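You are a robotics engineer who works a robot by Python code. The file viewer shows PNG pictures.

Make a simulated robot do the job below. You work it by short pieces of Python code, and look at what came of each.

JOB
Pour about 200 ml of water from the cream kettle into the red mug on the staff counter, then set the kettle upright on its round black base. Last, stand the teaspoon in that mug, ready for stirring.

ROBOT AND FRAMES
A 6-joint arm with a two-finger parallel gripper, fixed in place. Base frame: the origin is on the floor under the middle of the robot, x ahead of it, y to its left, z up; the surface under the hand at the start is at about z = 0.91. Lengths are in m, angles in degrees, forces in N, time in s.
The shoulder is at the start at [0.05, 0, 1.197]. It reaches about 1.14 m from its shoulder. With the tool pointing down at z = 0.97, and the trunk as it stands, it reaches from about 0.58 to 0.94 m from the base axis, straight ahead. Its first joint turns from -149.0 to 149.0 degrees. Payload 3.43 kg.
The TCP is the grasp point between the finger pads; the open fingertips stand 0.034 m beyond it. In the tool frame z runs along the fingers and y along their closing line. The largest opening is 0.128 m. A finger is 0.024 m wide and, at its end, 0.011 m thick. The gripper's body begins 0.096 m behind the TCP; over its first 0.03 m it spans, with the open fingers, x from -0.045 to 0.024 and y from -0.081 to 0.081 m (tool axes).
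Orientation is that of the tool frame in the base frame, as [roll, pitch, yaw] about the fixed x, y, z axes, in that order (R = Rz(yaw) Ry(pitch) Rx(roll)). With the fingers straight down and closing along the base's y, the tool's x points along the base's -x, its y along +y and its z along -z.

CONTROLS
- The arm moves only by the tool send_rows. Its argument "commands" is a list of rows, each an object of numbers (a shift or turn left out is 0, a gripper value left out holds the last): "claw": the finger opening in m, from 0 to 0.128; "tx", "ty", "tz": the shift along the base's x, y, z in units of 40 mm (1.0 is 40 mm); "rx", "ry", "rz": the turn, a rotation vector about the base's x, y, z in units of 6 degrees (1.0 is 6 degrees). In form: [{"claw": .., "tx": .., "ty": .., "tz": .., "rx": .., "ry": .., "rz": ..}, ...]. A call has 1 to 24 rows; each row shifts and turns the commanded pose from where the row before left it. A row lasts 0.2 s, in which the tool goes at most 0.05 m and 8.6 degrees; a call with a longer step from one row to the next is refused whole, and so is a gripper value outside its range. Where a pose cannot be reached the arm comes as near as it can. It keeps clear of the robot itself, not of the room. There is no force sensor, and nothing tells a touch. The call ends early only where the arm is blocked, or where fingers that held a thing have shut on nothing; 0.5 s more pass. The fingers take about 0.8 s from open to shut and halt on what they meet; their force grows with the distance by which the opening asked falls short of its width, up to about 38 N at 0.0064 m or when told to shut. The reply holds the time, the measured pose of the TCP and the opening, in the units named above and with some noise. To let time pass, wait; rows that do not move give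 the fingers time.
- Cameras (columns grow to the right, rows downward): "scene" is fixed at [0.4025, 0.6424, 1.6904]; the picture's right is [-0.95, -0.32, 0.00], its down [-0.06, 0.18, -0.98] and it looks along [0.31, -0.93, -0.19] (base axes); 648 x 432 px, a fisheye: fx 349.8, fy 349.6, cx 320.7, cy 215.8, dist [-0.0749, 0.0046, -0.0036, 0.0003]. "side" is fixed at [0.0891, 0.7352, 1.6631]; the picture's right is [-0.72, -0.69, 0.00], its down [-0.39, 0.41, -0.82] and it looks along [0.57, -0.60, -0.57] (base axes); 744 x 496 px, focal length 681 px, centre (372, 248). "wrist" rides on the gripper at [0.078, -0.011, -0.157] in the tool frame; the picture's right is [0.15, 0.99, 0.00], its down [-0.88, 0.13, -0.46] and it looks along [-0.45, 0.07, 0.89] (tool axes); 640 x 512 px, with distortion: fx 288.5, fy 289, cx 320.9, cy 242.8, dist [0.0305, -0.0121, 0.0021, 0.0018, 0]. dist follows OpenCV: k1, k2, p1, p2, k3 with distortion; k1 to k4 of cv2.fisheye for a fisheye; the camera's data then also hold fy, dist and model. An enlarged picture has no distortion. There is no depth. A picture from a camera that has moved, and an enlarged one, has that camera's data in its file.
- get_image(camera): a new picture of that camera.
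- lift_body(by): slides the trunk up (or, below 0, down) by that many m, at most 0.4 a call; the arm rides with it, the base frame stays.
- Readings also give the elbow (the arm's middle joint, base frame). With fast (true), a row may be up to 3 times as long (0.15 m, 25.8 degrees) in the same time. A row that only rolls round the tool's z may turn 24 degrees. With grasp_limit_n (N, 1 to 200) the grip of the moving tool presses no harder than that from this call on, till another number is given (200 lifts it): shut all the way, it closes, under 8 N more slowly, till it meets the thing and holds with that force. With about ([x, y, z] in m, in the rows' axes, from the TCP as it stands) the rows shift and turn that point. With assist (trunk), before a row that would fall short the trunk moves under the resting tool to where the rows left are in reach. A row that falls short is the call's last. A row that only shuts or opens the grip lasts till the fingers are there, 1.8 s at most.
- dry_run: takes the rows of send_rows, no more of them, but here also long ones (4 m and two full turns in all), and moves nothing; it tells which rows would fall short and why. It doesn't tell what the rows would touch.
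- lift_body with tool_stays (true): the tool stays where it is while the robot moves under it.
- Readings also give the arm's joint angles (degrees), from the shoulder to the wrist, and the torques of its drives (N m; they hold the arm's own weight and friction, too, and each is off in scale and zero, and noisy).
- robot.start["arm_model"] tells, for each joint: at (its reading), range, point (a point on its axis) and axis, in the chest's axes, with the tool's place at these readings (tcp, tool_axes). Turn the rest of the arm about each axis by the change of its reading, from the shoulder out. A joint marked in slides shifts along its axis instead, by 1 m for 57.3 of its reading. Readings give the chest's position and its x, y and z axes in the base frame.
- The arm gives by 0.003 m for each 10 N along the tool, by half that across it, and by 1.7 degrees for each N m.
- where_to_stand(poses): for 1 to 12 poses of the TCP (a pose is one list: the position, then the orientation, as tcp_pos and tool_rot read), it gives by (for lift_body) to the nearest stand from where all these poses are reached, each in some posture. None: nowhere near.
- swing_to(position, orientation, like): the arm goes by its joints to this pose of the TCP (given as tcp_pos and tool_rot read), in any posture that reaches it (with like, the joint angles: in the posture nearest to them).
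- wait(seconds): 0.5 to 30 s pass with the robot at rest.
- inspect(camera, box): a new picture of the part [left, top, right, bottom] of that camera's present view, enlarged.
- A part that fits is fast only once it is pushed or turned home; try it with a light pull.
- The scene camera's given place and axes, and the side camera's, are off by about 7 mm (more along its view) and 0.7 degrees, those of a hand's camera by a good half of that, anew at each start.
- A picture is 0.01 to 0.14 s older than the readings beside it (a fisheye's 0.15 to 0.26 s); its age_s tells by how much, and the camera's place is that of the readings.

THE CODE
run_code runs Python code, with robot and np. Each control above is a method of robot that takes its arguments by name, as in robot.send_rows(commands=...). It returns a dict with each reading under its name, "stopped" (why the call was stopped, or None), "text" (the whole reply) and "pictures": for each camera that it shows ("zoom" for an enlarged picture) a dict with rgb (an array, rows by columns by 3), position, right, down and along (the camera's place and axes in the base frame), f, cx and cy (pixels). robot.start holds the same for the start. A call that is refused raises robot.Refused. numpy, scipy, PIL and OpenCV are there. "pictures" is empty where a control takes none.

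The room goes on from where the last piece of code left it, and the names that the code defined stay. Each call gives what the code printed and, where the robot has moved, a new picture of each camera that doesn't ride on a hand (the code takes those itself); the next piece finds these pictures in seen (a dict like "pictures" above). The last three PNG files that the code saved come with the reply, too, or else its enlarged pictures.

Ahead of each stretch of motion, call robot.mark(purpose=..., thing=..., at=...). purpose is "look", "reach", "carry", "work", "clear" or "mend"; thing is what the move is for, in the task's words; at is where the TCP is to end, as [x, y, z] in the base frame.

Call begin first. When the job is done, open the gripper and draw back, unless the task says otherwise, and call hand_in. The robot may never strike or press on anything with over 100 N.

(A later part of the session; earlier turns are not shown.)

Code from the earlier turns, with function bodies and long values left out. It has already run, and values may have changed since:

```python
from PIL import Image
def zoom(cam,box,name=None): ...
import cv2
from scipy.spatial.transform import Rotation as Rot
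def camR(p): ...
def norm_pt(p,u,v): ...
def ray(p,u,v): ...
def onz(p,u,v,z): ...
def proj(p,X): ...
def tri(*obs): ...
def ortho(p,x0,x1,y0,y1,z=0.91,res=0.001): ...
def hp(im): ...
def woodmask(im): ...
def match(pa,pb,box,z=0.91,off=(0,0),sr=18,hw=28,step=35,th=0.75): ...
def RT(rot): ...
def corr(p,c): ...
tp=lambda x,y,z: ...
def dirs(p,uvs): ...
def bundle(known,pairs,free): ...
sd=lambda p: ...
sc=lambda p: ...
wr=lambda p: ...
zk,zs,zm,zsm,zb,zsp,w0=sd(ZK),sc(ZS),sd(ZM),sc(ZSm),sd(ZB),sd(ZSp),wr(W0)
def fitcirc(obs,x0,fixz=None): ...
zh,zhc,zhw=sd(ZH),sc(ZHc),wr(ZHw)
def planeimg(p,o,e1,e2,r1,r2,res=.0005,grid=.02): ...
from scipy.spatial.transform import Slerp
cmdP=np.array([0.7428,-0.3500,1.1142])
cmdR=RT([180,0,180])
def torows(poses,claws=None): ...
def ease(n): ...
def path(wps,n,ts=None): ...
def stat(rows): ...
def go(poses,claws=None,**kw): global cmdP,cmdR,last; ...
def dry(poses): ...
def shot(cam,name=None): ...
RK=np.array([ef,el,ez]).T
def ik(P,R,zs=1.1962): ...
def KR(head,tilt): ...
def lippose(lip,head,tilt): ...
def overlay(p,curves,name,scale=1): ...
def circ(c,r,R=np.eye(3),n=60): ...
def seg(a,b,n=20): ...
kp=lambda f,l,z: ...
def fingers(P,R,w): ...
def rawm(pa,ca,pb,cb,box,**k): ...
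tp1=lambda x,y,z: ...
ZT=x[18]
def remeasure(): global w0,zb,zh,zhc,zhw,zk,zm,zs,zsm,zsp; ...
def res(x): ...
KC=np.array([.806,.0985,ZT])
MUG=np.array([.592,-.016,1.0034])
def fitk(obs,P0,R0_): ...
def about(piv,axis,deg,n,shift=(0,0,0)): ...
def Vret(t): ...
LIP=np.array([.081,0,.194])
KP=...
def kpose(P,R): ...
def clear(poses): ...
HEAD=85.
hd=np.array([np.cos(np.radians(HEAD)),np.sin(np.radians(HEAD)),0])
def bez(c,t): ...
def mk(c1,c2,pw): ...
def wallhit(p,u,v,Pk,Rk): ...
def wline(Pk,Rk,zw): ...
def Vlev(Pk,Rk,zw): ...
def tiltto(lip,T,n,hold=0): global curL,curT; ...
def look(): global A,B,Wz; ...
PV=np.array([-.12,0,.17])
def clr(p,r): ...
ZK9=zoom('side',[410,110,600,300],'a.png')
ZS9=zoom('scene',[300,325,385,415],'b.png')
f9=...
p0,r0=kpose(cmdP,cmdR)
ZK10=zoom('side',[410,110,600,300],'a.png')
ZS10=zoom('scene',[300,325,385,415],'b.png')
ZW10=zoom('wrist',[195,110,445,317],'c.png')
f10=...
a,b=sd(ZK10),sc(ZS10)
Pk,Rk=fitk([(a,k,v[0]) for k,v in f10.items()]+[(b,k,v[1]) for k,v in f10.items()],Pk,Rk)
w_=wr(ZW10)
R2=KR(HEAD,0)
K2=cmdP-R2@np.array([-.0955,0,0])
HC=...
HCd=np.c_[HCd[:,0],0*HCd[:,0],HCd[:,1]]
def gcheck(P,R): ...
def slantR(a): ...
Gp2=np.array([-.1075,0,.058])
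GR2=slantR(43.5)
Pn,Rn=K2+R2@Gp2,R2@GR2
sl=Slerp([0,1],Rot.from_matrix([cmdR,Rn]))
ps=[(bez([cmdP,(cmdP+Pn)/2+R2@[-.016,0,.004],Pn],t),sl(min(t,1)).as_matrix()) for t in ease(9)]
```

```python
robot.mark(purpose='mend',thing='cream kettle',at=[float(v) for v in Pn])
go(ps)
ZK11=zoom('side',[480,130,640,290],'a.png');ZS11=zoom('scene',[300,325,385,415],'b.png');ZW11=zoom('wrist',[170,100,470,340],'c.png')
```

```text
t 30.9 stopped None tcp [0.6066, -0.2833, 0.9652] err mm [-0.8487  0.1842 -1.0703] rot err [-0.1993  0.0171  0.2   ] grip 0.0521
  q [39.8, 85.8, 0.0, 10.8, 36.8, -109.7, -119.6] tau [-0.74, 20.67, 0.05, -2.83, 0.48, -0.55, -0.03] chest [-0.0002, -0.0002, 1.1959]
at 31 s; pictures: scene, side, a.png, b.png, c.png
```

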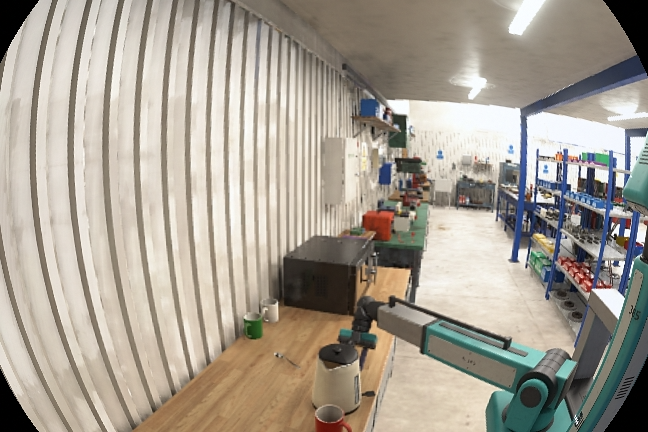

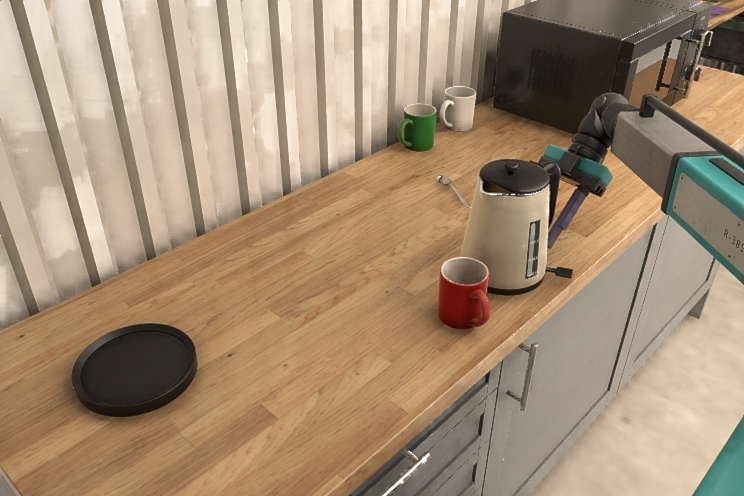

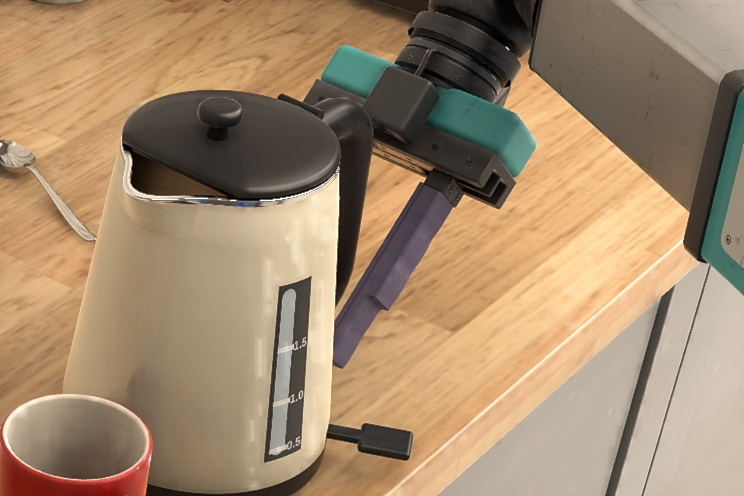

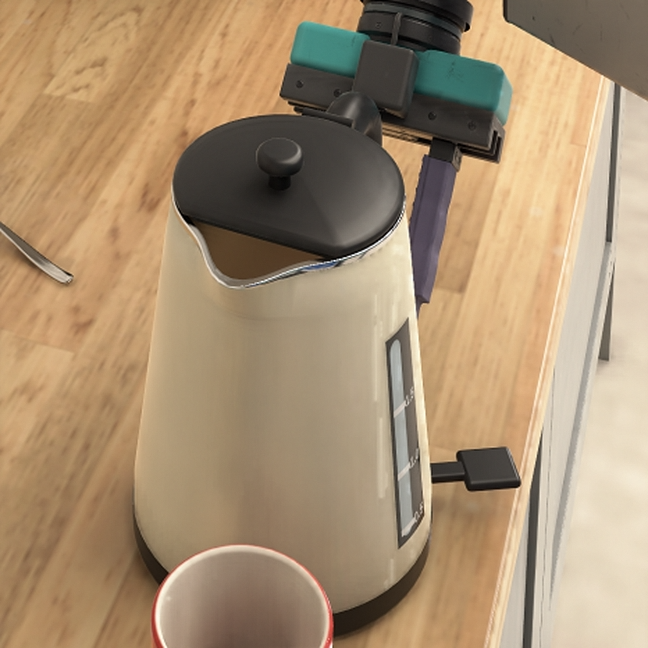

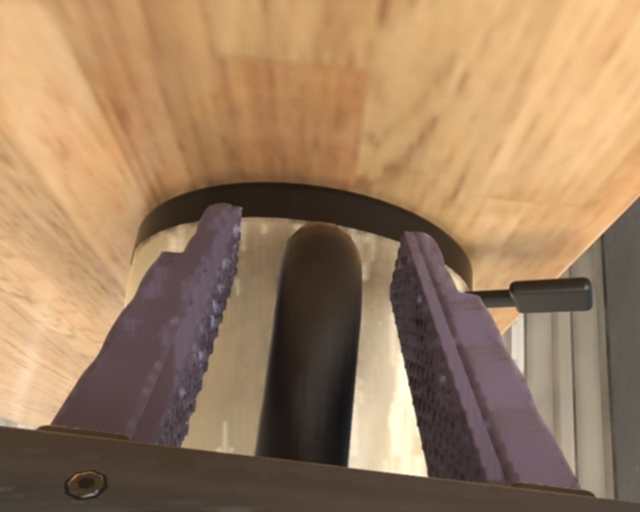

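```python
go([(cmdP,cmdR)],[0.0])
Gp,GR=Gp2.copy(),GR2.copy()
WB=[170,100,470,340]
ZW12=zoom('wrist',WB)
robot.mark(purpose='carry',thing='cream kettle',at=[float(v) for v in cmdP+[0,0,.025]])
go(path([(cmdP+[0,0,.025],cmdR)],5))
ZW13=zoom('wrist',WB);Image.fromarray(np.hstack([ZW12['rgb'],ZW13['rgb']])).save('c.png')
ZK13=zoom('side',[410,110,600,300],'a.png');ZS13=zoom('scene',[300,325,385,415],'b.png')
```

```text
t 31.6 stopped None tcp [0.607, -0.2841, 0.9669] err mm [-0.4487 -0.6158  0.6297] rot err [-0.3114 -0.119  -0.0373] grip 0.0232
  q [39.8, 85.8, 0.0, 10.7, 36.8, -109.6, -119.6] tau [-0.7, 19.01, -0.06, -3.15, 0.46, -0.6, 0.0] chest [-0.0002, -0.0002, 1.1959]
t 33.1 stopped None tcp [0.6083, -0.2847, 0.9911] err mm [ 0.8513 -1.2158 -0.1703] rot err [-0.1928  0.09   -0.0313] grip 0.0233
  q [39.8, 87.9, 0.0, 10.7, 37.2, -111.4, -118.2] tau [0.68, 25.13, -0.2, -2.57, 1.65, -1.56, -0.07] chest [0.0008, 0.0005, 1.1972]
at 33 s; pictures: scene, side, c.png, a.png, b.png
```

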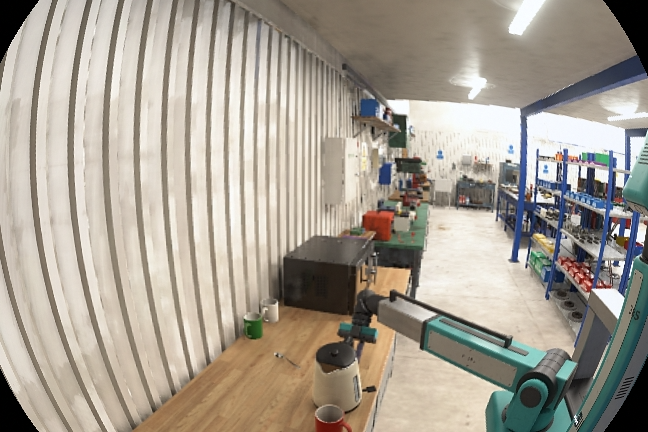

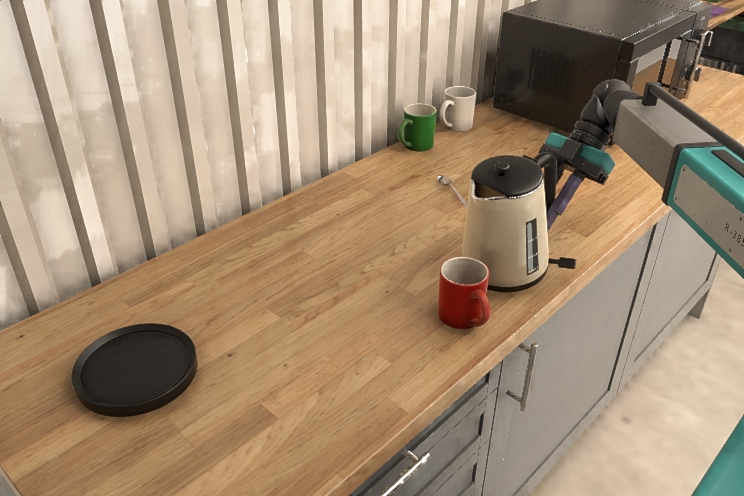

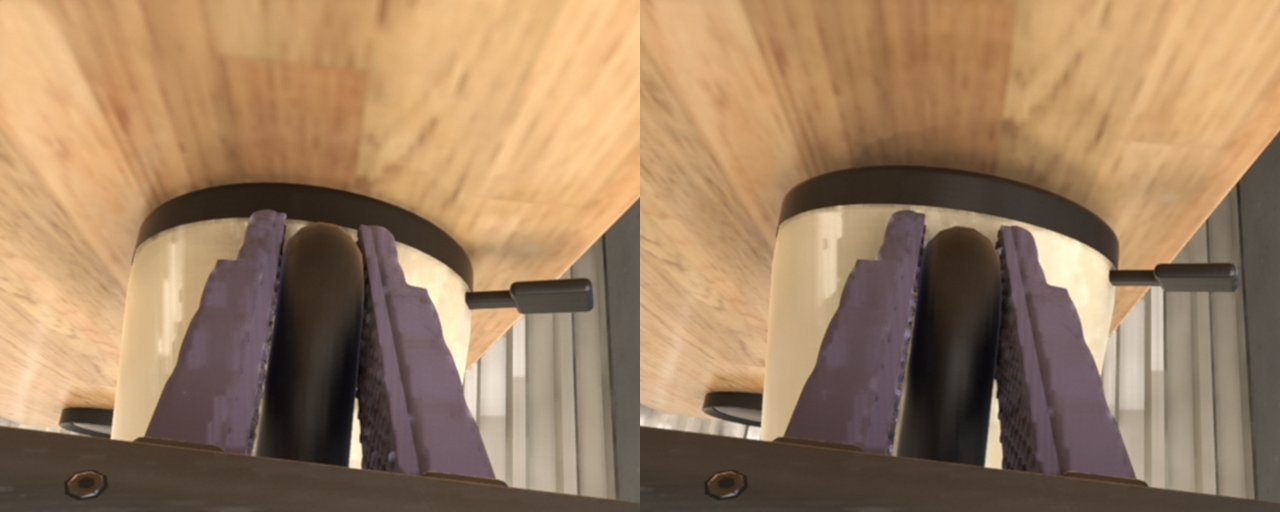

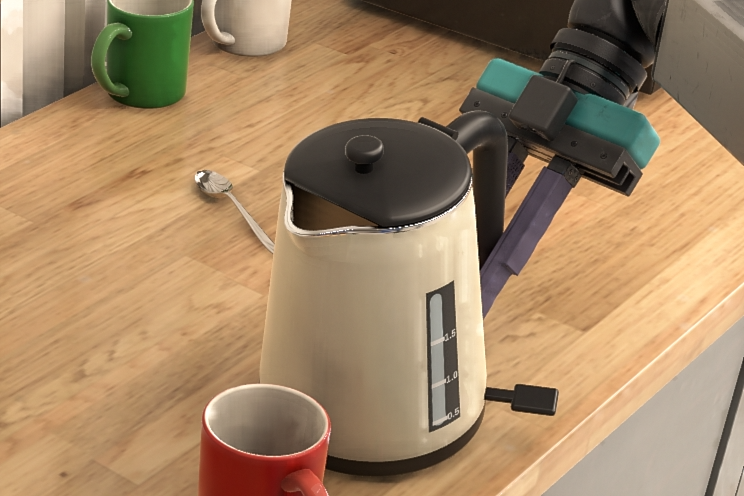

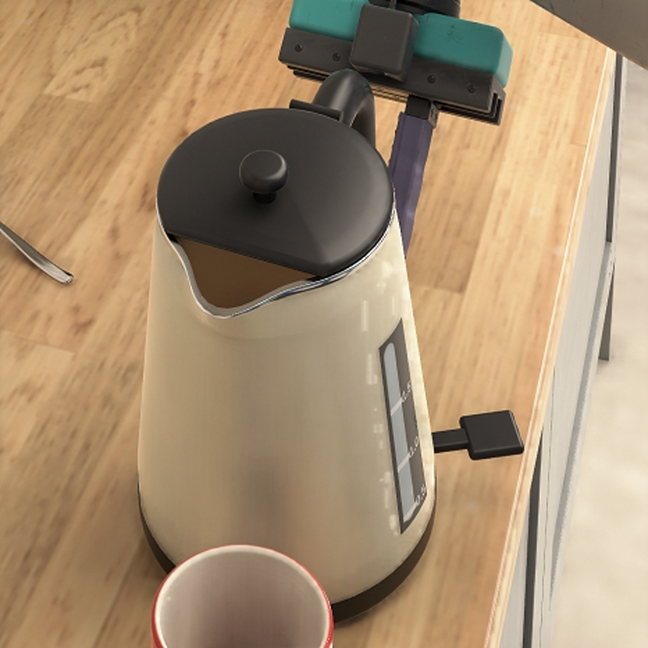

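```python
Pk10,Rk10=Pk,Rk
f13={'knob':((364,146),(262,169)),'spout':((293,234),(216,316)),'sw1':((558,388),(510,411)),'sw2':((555,411),(524,449)),'lidL':((382,227),(319,277)),'lidR':((283,178),(167,232)),'h1':((422,120),(292,103)),'g1':((426,293),(378,343)),'g2':((453,283),(401,317)),'m15':((436,342),(396,403)),'m10':((438,383),(403,462))}
a,b=sd(ZK13),sc(ZS13)
Pk,Rk=fitk([(a,k,v[0]) for k,v in f13.items()]+[(b,k,v[1]) for k,v in f13.items()],Pk,Rk)
print('lowest',(Pk+KP@Rk.T)[:,2].min()-ZT,'(standing read',(Pk10+KP@Rk10.T)[:,2].min()-ZT,')', 'front',Pk+Rk@[.078,0,0],Pk10+Rk10@[.078,0,0])
G7=(Rk10.T@(Pn-Pk10),Rk10.T@Rn);G8=(Rk.T@(cmdP-Pk),Rk.T@cmdR);print(G7[0],G8[0])
Q=G8[1]@G7[1].T;t_=G8[0]-Q@G7[0];print('pivot',np.linalg.solve((np.eye(3)-Q)[np.ix_([0,2],[0,2])],t_[[0,2]]),np.degrees(Rot.from_matrix(Q).as_rotvec()))
print('corner',G7[0]+G7[1]@[-.012,0,.034],G8[0]+G8[1]@[-.012,0,.034])
```

```text
rms 1.970757289260537 pos [ 0.6174 -0.1817  0.9201] head,tilt,roll [85.4722  7.8972 -0.291 ]
lowest 0.0009437309098150326 (standing read 0.0010486975089093464 ) front [ 0.6235 -0.1047  0.9094] [ 0.6243 -0.0961  0.9102]
[-0.11    0.001   0.0566] [-0.1111  0.0016  0.0565]
pivot [-0.11   0.049] [-0.1683 -8.0452 -0.225 ]
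corner [-0.0779  0.001   0.0401] [-0.077   0.0014  0.0447]
at 33 s; pictures: none, as the robot has not moved
```

```python
from scipy.interpolate import splprep,splev
def tube(p,Pk,Rk,HC,r=.0115):
    tck,_=splprep(HC.T,s=0,k=2);c=np.array(splev(np.linspace(0,1,70),tck)).T;d=np.array(splev(np.linspace(0,1,70),tck,der=1)).T
    X=Pk+np.c_[c[:,0],0*c[:,0],c[:,1]]@Rk.T;D=np.c_[d[:,0],0*d[:,0],d[:,1]]@Rk.T
    n=np.cross(D,X-p['position']);n/=np.linalg.norm(n,axis=1)[:,None]
    return np.vstack([X+r*n,X-r*n])
overlay(zh,[tube(zh,KC,RK,HC)],'a.png',1.6);overlay(zhc,[tube(zhc,KC,RK,HC)],'b.png',1.3)
w_=wr(ZW11);w2=wr(ZW10)
Image.fromarray(np.hstack([overlay(w,[tube(w,Pk10,Rk10,HC),circ(Pk10,.079)],None,1.2) for w in(w_,w2)])).save('c.png')
# body silhouette
for p,pts in((zk,[(219,190),(216,250),(213,310),(211,360),(212,385),(445,150),(453,205),(461,265),(468,320),(473,360),(474,385)]),):
    for u,v in pts:
        o,d=ray(p,u,v);t=((KC-o)[:2]@d[:2])/(d[:2]@d[:2]);X=o+t*d-KC;print(u,v,'r %.4f z %.4f'%(np.linalg.norm(X[:2]),X[2]))
```

```text
219 190 r 0.0652 z 0.1486
216 250 r 0.0698 z 0.1082
213 310 r 0.0746 z 0.0661
211 360 r 0.0784 z 0.0298
212 385 r 0.0791 z 0.0109
445 150 r 0.0634 z 0.1689
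453 205 r 0.0678 z 0.1320
461 265 r 0.0724 z 0.0902
468 320 r 0.0765 z 0.0504
473 360 r 0.0796 z 0.0204
474 385 r 0.0802 z 0.0012
at 33 s; pictures: a.png, b.png, c.png
```

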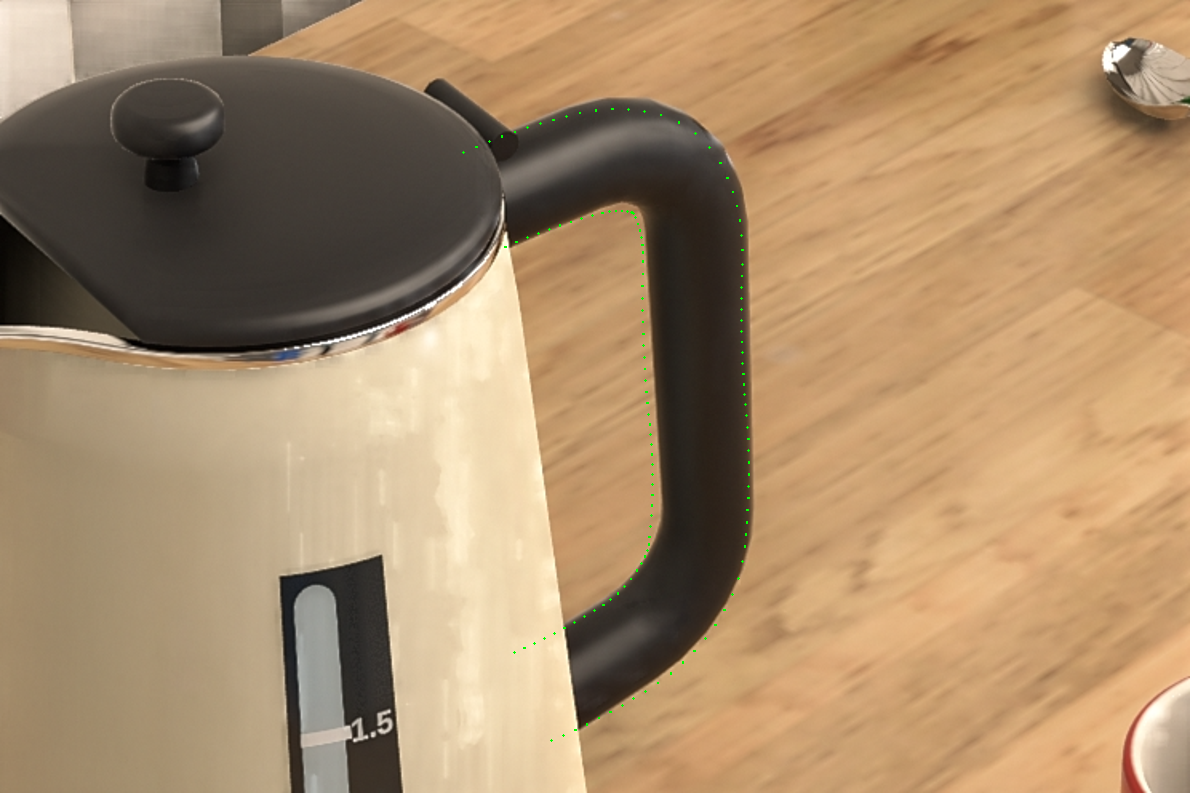

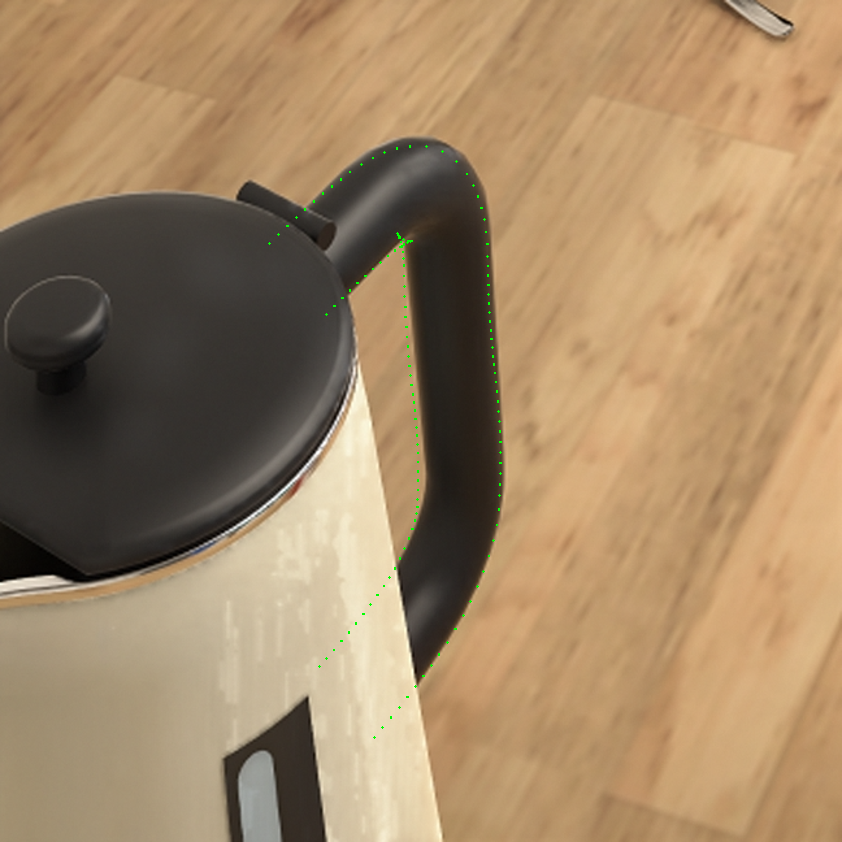

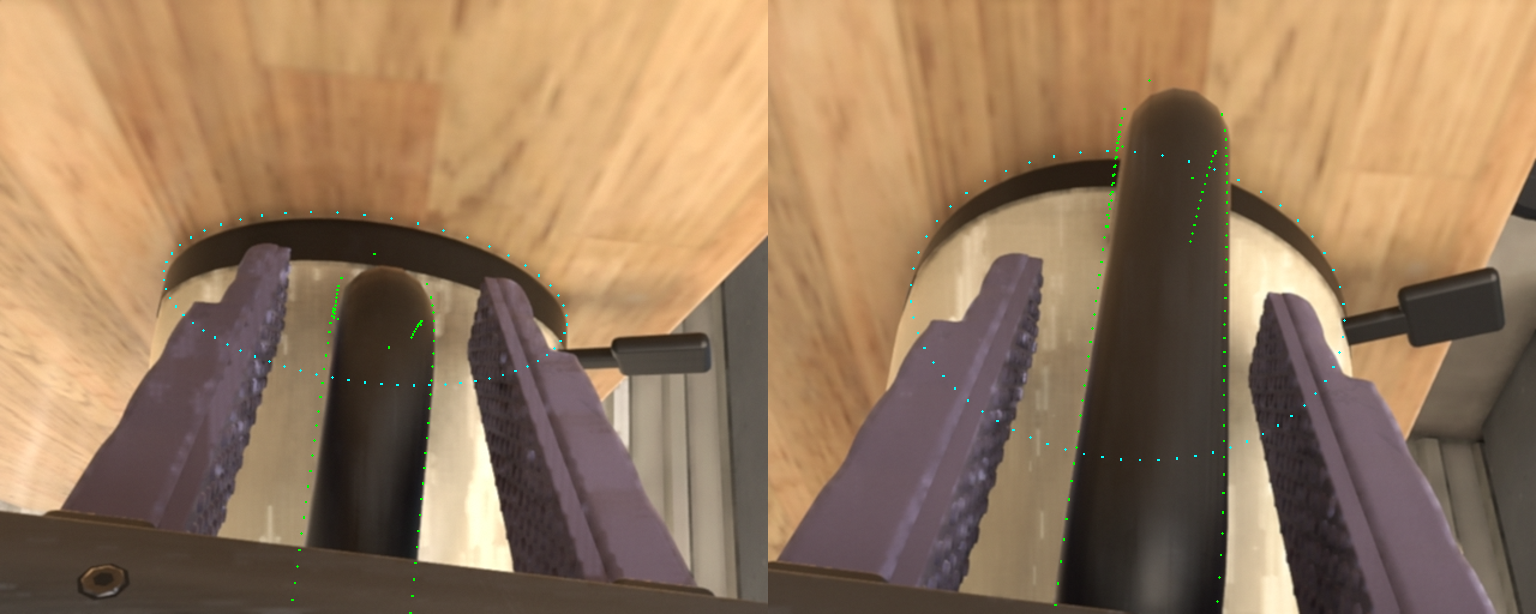

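```python
robot.mark(purpose='mend',thing='cream kettle',at=[float(v) for v in Pn])
ps=path([(Pn-[0,0,.0005],Rn)],6);ps+=[ps[-1]]*2
go(ps,[None]*7+[.046])
ZW14=zoom('wrist',WB);Image.fromarray(np.hstack([ZW11['rgb'],ZW14['rgb']])).save('c.png')
ZK14=zoom('side',[410,110,600,300],'a.png');ZS14=zoom('scene',[300,325,385,415],'b.png')
def track(p0,p1,uv,hw=12,sr=25):
    u,v=int(uv[0]),int(uv[1]);g0=cv2.cvtColor(p0['rgb'],cv2.COLOR_RGB2GRAY);g1=cv2.cvtColor(p1['rgb'],cv2.COLOR_RGB2GRAY)
    r=cv2.matchTemplate(g1[v-hw-sr:v+hw+sr+1,u-hw-sr:u+hw+sr+1],g0[v-hw:v+hw+1,u-hw:u+hw+1],cv2.TM_CCOEFF_NORMED)
    k,l=np.unravel_index(r[1:-1,1:-1].argmax(),r[1:-1,1:-1].shape);k+=1;l+=1
    dk=(r[k-1,l]-r[k+1,l])/(2*(r[k-1,l]-2*r[k,l]+r[k+1,l]));dl=(r[k,l-1]-r[k,l+1])/(2*(r[k,l-1]-2*r[k,l]+r[k,l+1]))
    return (uv[0]+l-sr+dl,uv[1]+k-sr+dk)
f14={k:(track(ZK10,ZK14,v[0]),track(ZS10,ZS14,v[1])) for k,v in f10.items()}
a,b=sd(ZK14),sc(ZS14)
Pk14,Rk14=fitk([(a,k,v[0]) for k,v in f14.items()]+[(b,k,v[1]) for k,v in f14.items()],Pk10,Rk10);print(Rk10.T@(Pk14+Rk14@[-.07,0,.06]-Pk10-Rk10@[-.07,0,.06]))
```

```text
t 35.2 stopped None tcp [0.6059, -0.2822, 0.9638] err mm [-1.5487  1.2842 -1.9703] rot err [0.2056 0.0547 0.069 ] grip 0.0463
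  q [39.9, 85.7, 0.0, 10.8, 37.1, -109.9, -119.6] tau [-0.79, 20.32, -0.43, -3.03, 0.45, -0.55, -0.05] chest [-0.0002, 0.0008, 1.1964]
rms 2.427486854558597 pos [ 0.6164 -0.1723  0.9084] head,tilt,roll [87.0317 -1.0741  0.2546]
[ 0.0005 -0.0013 -0.0027]
at 35 s; pictures: scene, side, c.png, a.png, b.png
```

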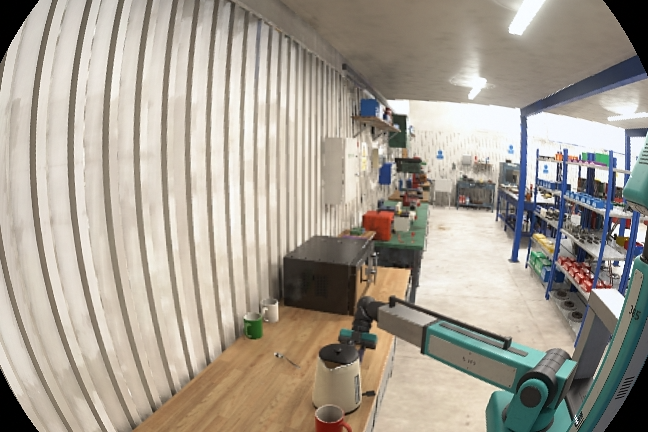

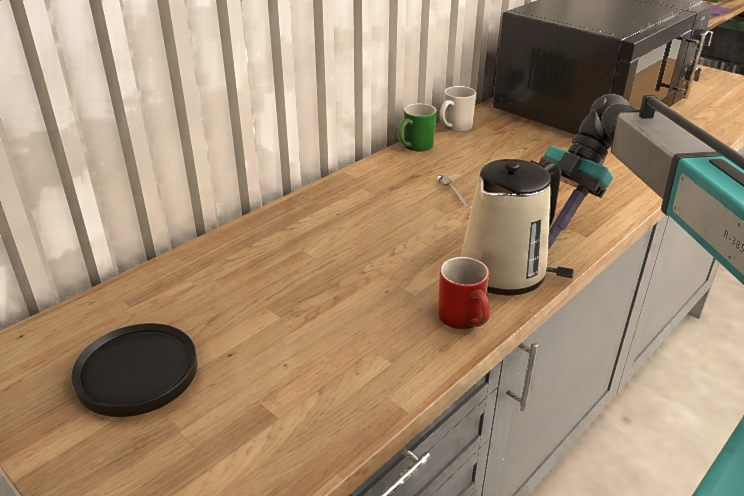

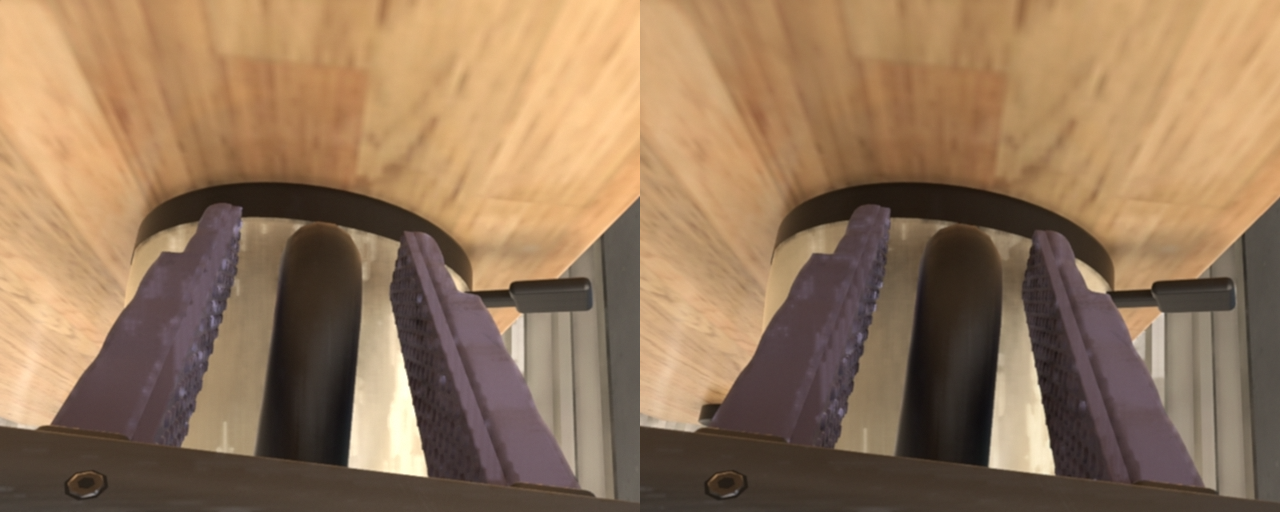

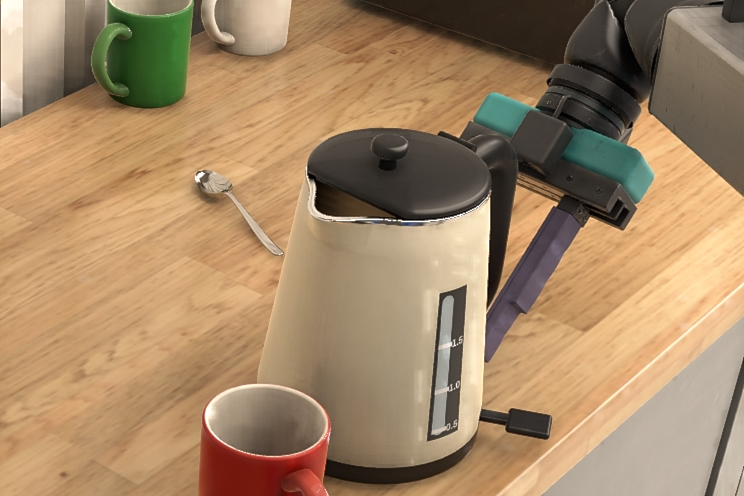

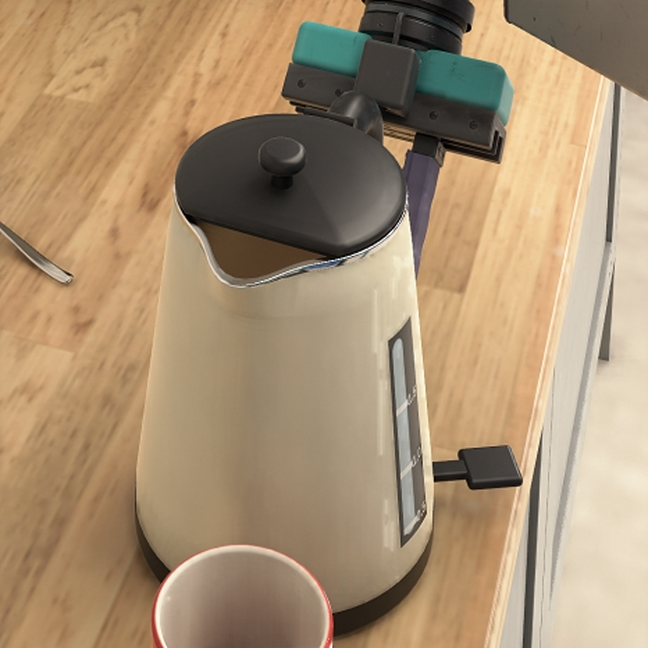

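```python
K2=np.array([.6166,-.1738,ZT])
Gp,GR=np.array([-.1030,0,.0905]),slantR(39)
Pn3,Rn3=K2+R2@Gp,R2@GR
ps=path([(Pn3,Rn3)],5);print([gcheck(*p) for p in ps],ik(Pn3+[0,0,.025],Rn3))
assert min(gcheck(*p)[0] for p in ps)>4
robot.mark(purpose='mend',thing='cream kettle',at=[float(v) for v in Pn3])
go(ps+[ps[-1]]*2,[None]*6+[0.0])
WB=[170,90,470,330]
ZW15=zoom('wrist',WB)
robot.mark(purpose='carry',thing='cream kettle',at=[float(v) for v in cmdP+[0,0,.025]])
go(path([(cmdP+[0,0,.025],cmdR)],5))
ZW16=zoom('wrist',WB);Image.fromarray(np.hstack([ZW15['rgb'],ZW16['rgb']])).save('c.png')
ZK16=zoom('side',[410,110,600,300],'a.png');ZS16=zoom('scene',[300,325,385,415],'b.png')
```

```text
[(np.float64(10.6), np.float64(4.4)), (np.float64(10.9), np.float64(3.7)), (np.float64(11.7), np.float64(3.0)), (np.float64(14.9), np.float64(2.4)), (np.float64(16.6), np.float64(2.1))] [  38.4   91.5   10.    34.4 -111.5 -116.2]
t 37.6 stopped None tcp [0.6073, -0.2768, 0.9977] err mm [-0.323  -0.3919 -1.0703] rot err [-0.0135 -0.1548 -0.1259] grip 0.0227
  q [38.5, 89.4, 0.0, 9.9, 34.0, -109.7, -117.6] tau [-1.1, 19.47, 0.05, -1.99, 0.49, -0.75, -0.02] chest [-0.0002, 0.0007, 1.1965]
t 39.2 stopped None tcp [0.6069, -0.2772, 1.0218] err mm [-0.723  -0.7919 -1.9703] rot err [-0.5841  0.2078  0.125 ] grip 0.0227
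  q [38.3, 91.5, 0.0, 9.9, 33.8, -111.3, -116.3] tau [-1.53, 27.12, 0.0, -0.23, 2.17, -1.8, 0.04] chest [0.0002, -0.0005, 1.1962]
at 39 s; pictures: scene, side, c.png, a.png, b.png
```

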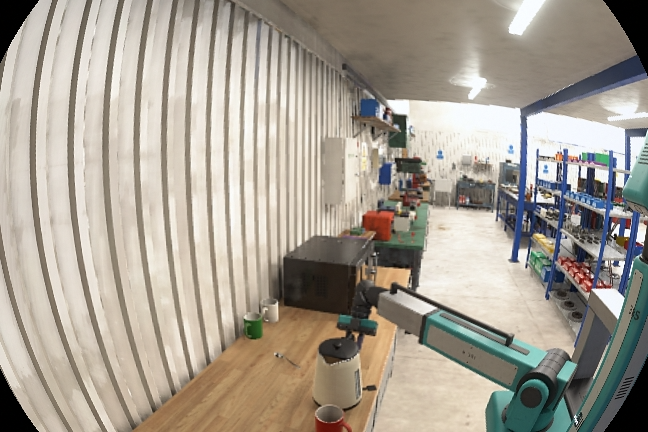

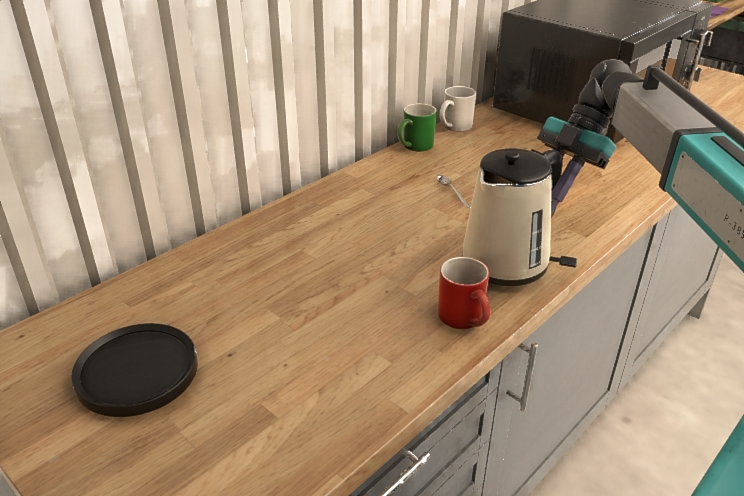

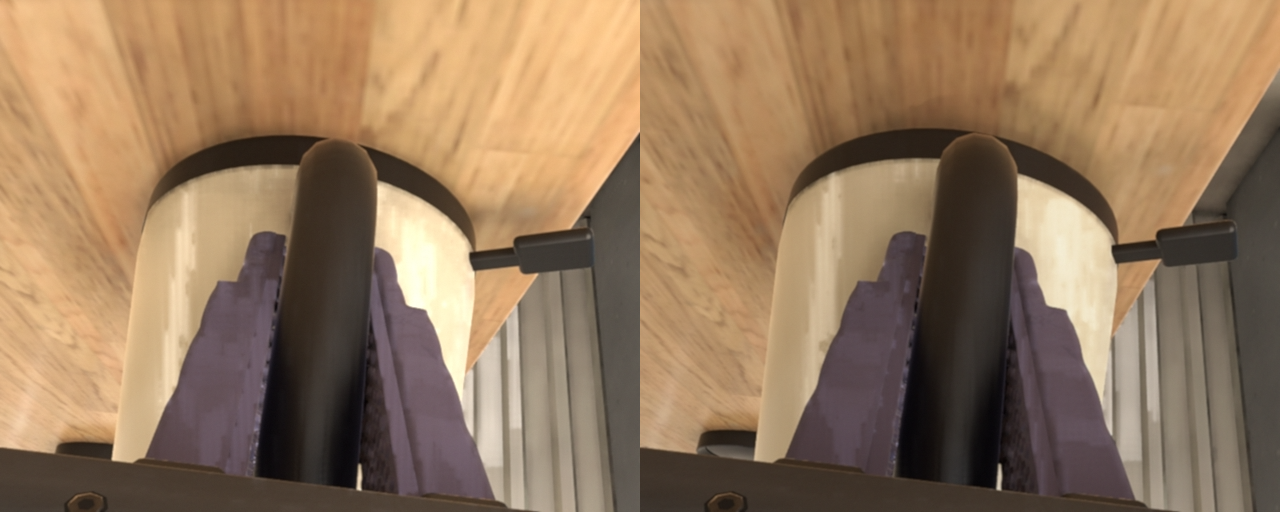

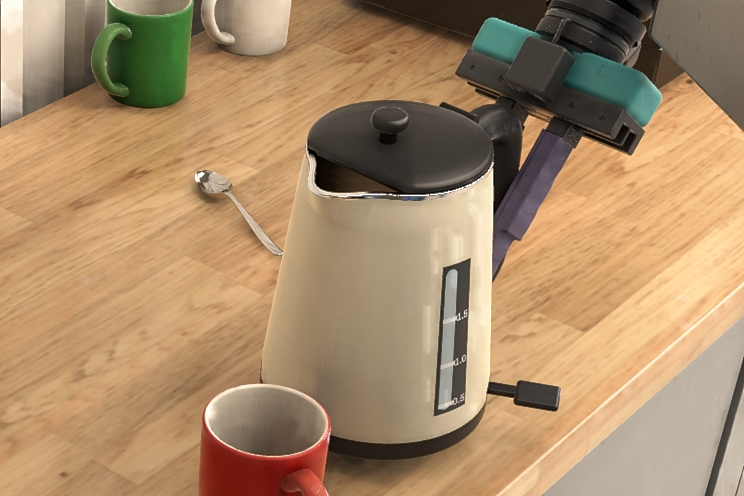

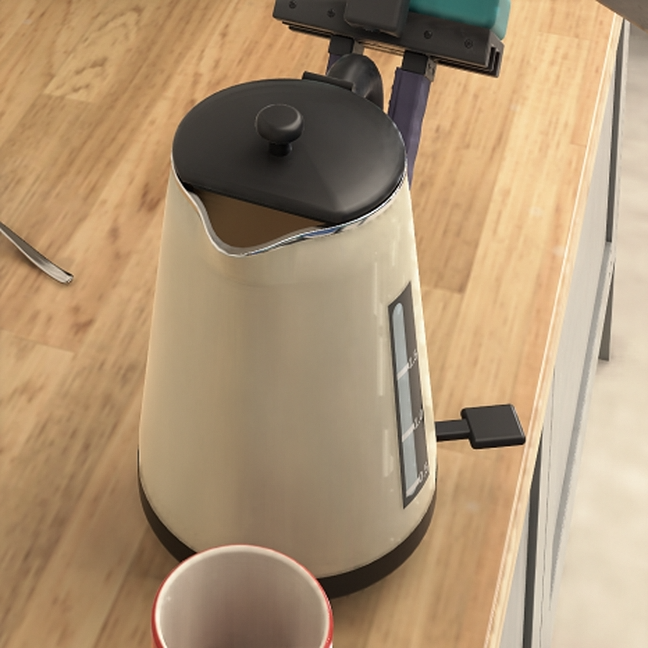

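```python
f16={'knob':((390,116),(280,119)),'spout':((317,194),(233,254)),'sw1':((560,387),(512,405)),'sw2':((557,407),(525,441)),'lidL':((406,194),(333,225)),'lidR':((306,147),(182,181)),'h1':((442,105),(305,75)),'g1':((443,267),(389,306)),'g2':((470,258),(411,280)),'m15':((449,320),(404,373)),'m10':((447,365),(408,434))}
a,b=sd(ZK16),sc(ZS16)
Pk,Rk=fitk([(a,k,v[0]) for k,v in f16.items()]+[(b,k,v[1]) for k,v in f16.items()],Pk10,Rk10)
print(Rk.T@(cmdP-Pk),Rk.T@cmdR)
# kettle in the hand, without the arm's sag
GR=slantR(39.6);Gp=np.array([-.1025,0,.092])
p0,r0=kpose(cmdP,cmdR);lip0=p0+r0@LIP;print(p0,lip0,Pk+Rk@LIP)
lip1=MUG-hd*.016+[.002,0,.026]
ps=[lippose(bez([lip0,lip0+[-.01,.04,0],lip1+[0,-.005,.045],lip1],t),HEAD,.6+(64-.6)*t) for t in ease(22)]
print(clear(ps),[ik(*p)[4] for p in ps]);print(ik(*ps[-1]),ik(*lippose(lip1,HEAD,82)));dry(ps)
```

```text
rms 1.579070805559307 pos [ 0.6168 -0.1783  0.9305] head,tilt,roll [85.5794  1.535  -0.3653]
[-0.101   0.001   0.0906] [[-0.76    0.0101  0.6499]
 [ 0.012   0.9999 -0.0015]
 [-0.6498  0.0066 -0.76  ]]
[ 0.6165 -0.1753  0.9307] [ 0.6237 -0.0926  1.1238] [ 0.6222 -0.0923  1.1223]
[(41, 22), (42, 22), (43, 22), (45, 22), (46, 22), (47, 22), (48, 22), (49, 22), (50, 22), (51, 22), (51, 22), (50, 23), (48, 24), (46, 26), (43, 28), (40, 30), (36, 32), (33, 34), (29, 35), (27, 37), (25, 38), (25, 38)] [np.float64(-111.5), np.float64(-111.3), np.float64(-111.1), np.float64(-110.8), np.float64(-110.4), np.float64(-109.9), np.float64(-109.4), np.float64(-108.8), np.float64(-108.2), np.float64(-107.6), np.float64(-107.0), np.float64(-106.4), np.float64(-105.8), np.float64(-105.3), np.float64(-104.9), np.float64(-104.6), np.float64(-104.3), np.float64(-104.2), np.float64(-104.1), np.float64(-104.0), np.float64(-104.0), np.float64(-104.0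)]
[  10.8  108.     3.1  -25.1 -104.  -102.8] [  -0.8  108.5    3.2  -44.7 -107.3  -98.6]
(np.float64(0.010923057448706737), np.float64(4.511380373263142))
every row is in reach
at 39 s; pictures: scene, side
```

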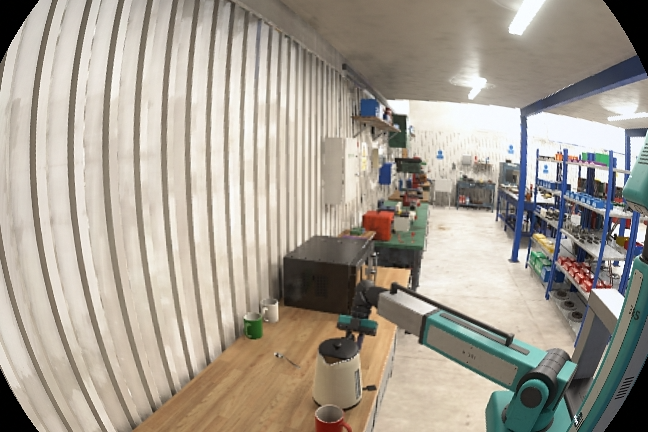

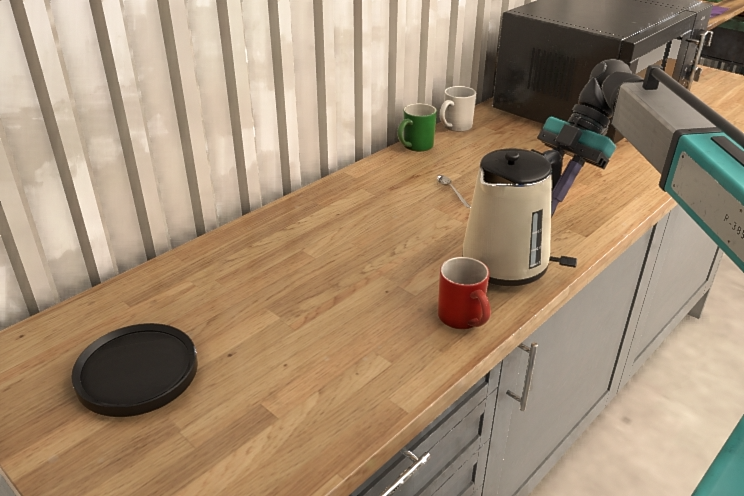

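```python
robot.mark(purpose='work',thing='pour water from the cream kettle into the red mug',at=[float(v) for v in lippose(lip1,HEAD,78)[0]])
go(ps);curL,curT=lip1.copy(),64.
ZW17=zoom('wrist',WB);Image.fromarray(np.hstack([ZW16['rgb'],ZW17['rgb']])).save('c.png')
ZK17=zoom('side',[410,125,620,335],'a.png');ZS17=zoom('scene',[300,330,398,432],'b.png')
```

```text
t 44.5 stopped None tcp [0.5775, -0.203, 1.1495] err mm [-0.1044  0.4023 -0.1149] rot err [0.0157 0.1815 0.0174] grip 0.0227
  q [10.7, 108.0, 0.0, 3.0, -25.1, -104.0, -102.8] tau [-0.29, 23.81, 0.2, 8.03, -0.8, 0.06, 0.07] chest [0.0001, -0.0003, 1.1963]
at 45 s; pictures: scene, side, c.png, a.png, b.png
```

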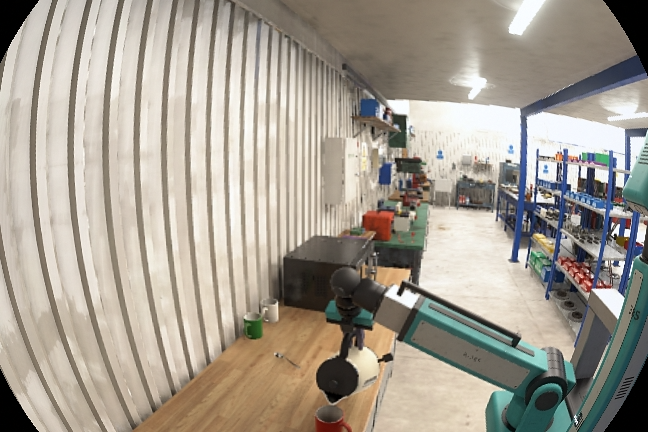

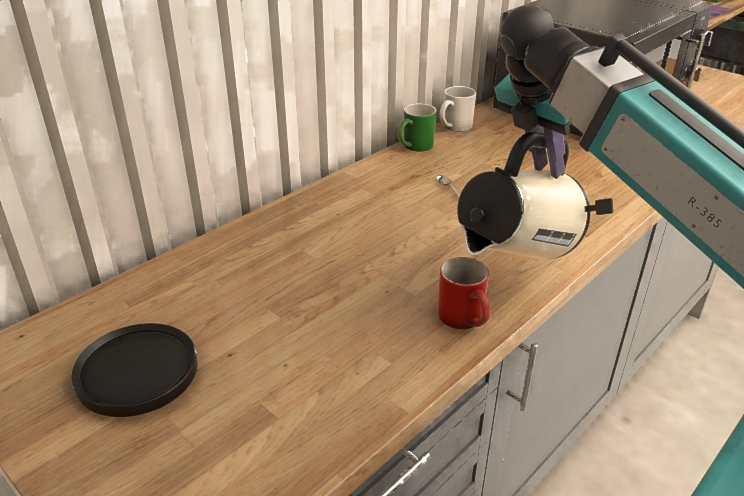

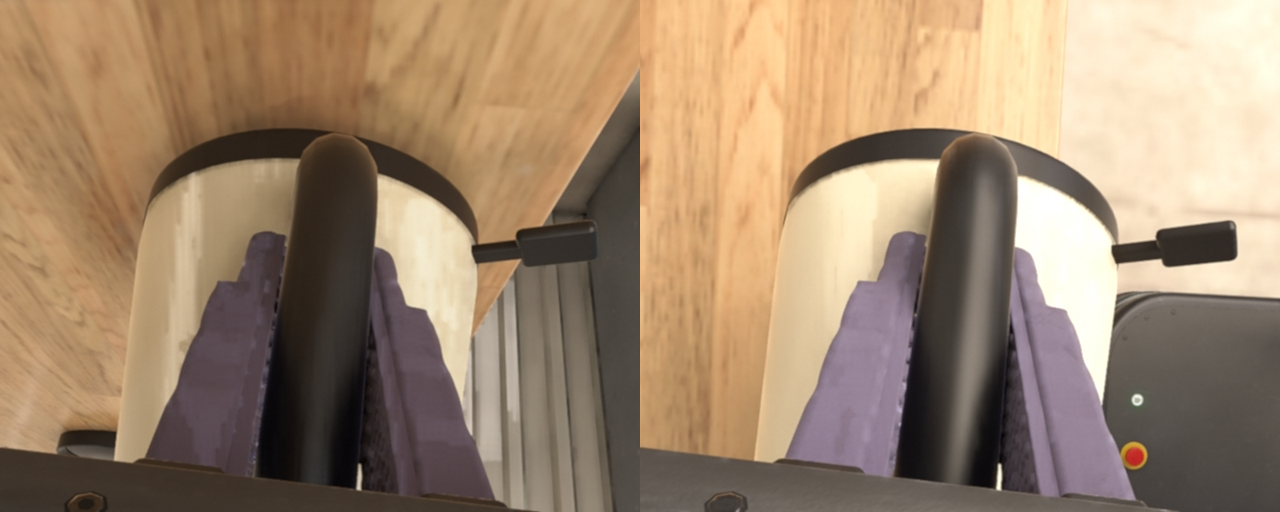

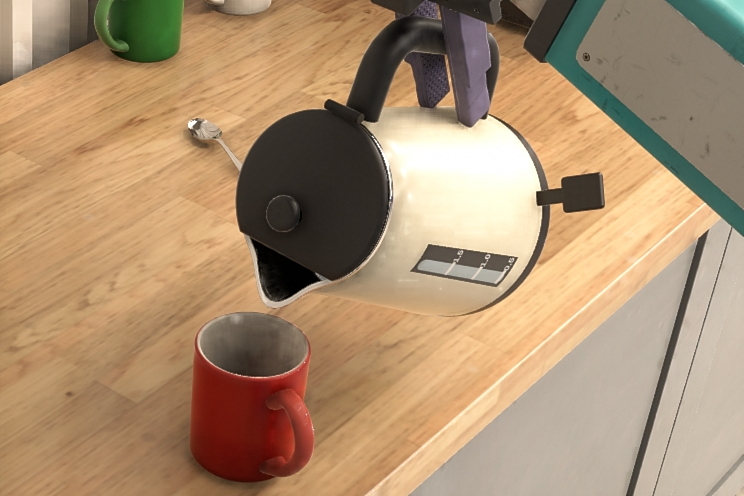

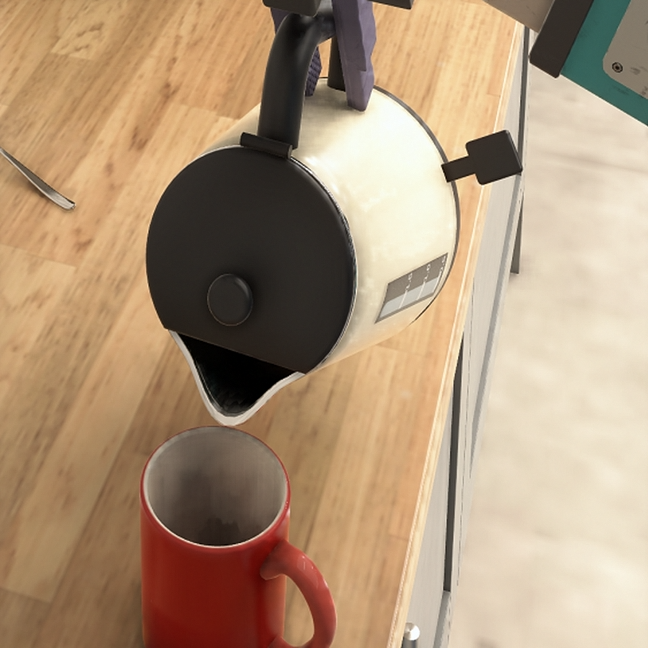

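```python
f17={'knob':((281,213),(228,301)),'spout':((273,307),(231,425)),'sw1':((602,172),(507,130)),'sw2':((604,207),(522,172)),'lidL':((333,280),(308,373)),'lidR':((240,231),(165,327)),'h1':((327,103),(242,138)),'h2':((361,118),(290,151)),'g1':((410,271),(374,323)),'g2':((428,244),(388,282))}
a,b=sd(ZK17),sc(ZS17);p0,r0=kpose(cmdP,cmdR)
Pk,Rk=fitk([(a,k,v[0]) for k,v in f17.items()]+[(b,k,v[1]) for k,v in f17.items()],p0,r0)
print('lip-mug',Pk+Rk@LIP-MUG,p0+r0@LIP-MUG,tri((a,273,307),(b,231,425))[0]-MUG)
MA=[428,243,504,303];MB=[311,396,347,432]
M0a=zoom('side',MA);M0b=zoom('scene',MB)
rin_=lambda d:.0365-.0022*d/.09
FLOOR=.088
def vol(d): 
    x=np.linspace(d,FLOOR,200);return np.trapezoid(np.pi*rin_(x)**2,x)*1e6
print([(d,round(vol(d/1000))) for d in range(0,80,5)])
def rings(ds): return [circ(MUG-[0,0,d],rin_(d),n=70) for d in ds]
overlay(sd(M0a),[circ(MUG-[0,0,.001],.04)]+rings([0,.035,.06]),'a.png',1.3);overlay(sc(M0b),[circ(MUG-[0,0,.001],.04)]+rings([0,.035,.06]),'b.png',1.3);
```

```text
rms 2.466944925172792 pos [ 0.5746 -0.2415  1.021 ] head,tilt,roll [85.1402 65.6301 -0.513 ]
lip-mug [-0.0013 -0.016   0.0239] [ 0.0006 -0.0159  0.026 ] [-0.0043 -0.014   0.0273]
[(0, 347), (5, 326), (10, 305), (15, 285), (20, 264), (25, 244), (30, 224), (35, 204), (40, 184), (45, 164), (50, 145), (55, 125), (60, 106), (65, 87), (70, 68), (75, 49)]
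at 45 s; pictures: a.png, b.png
```

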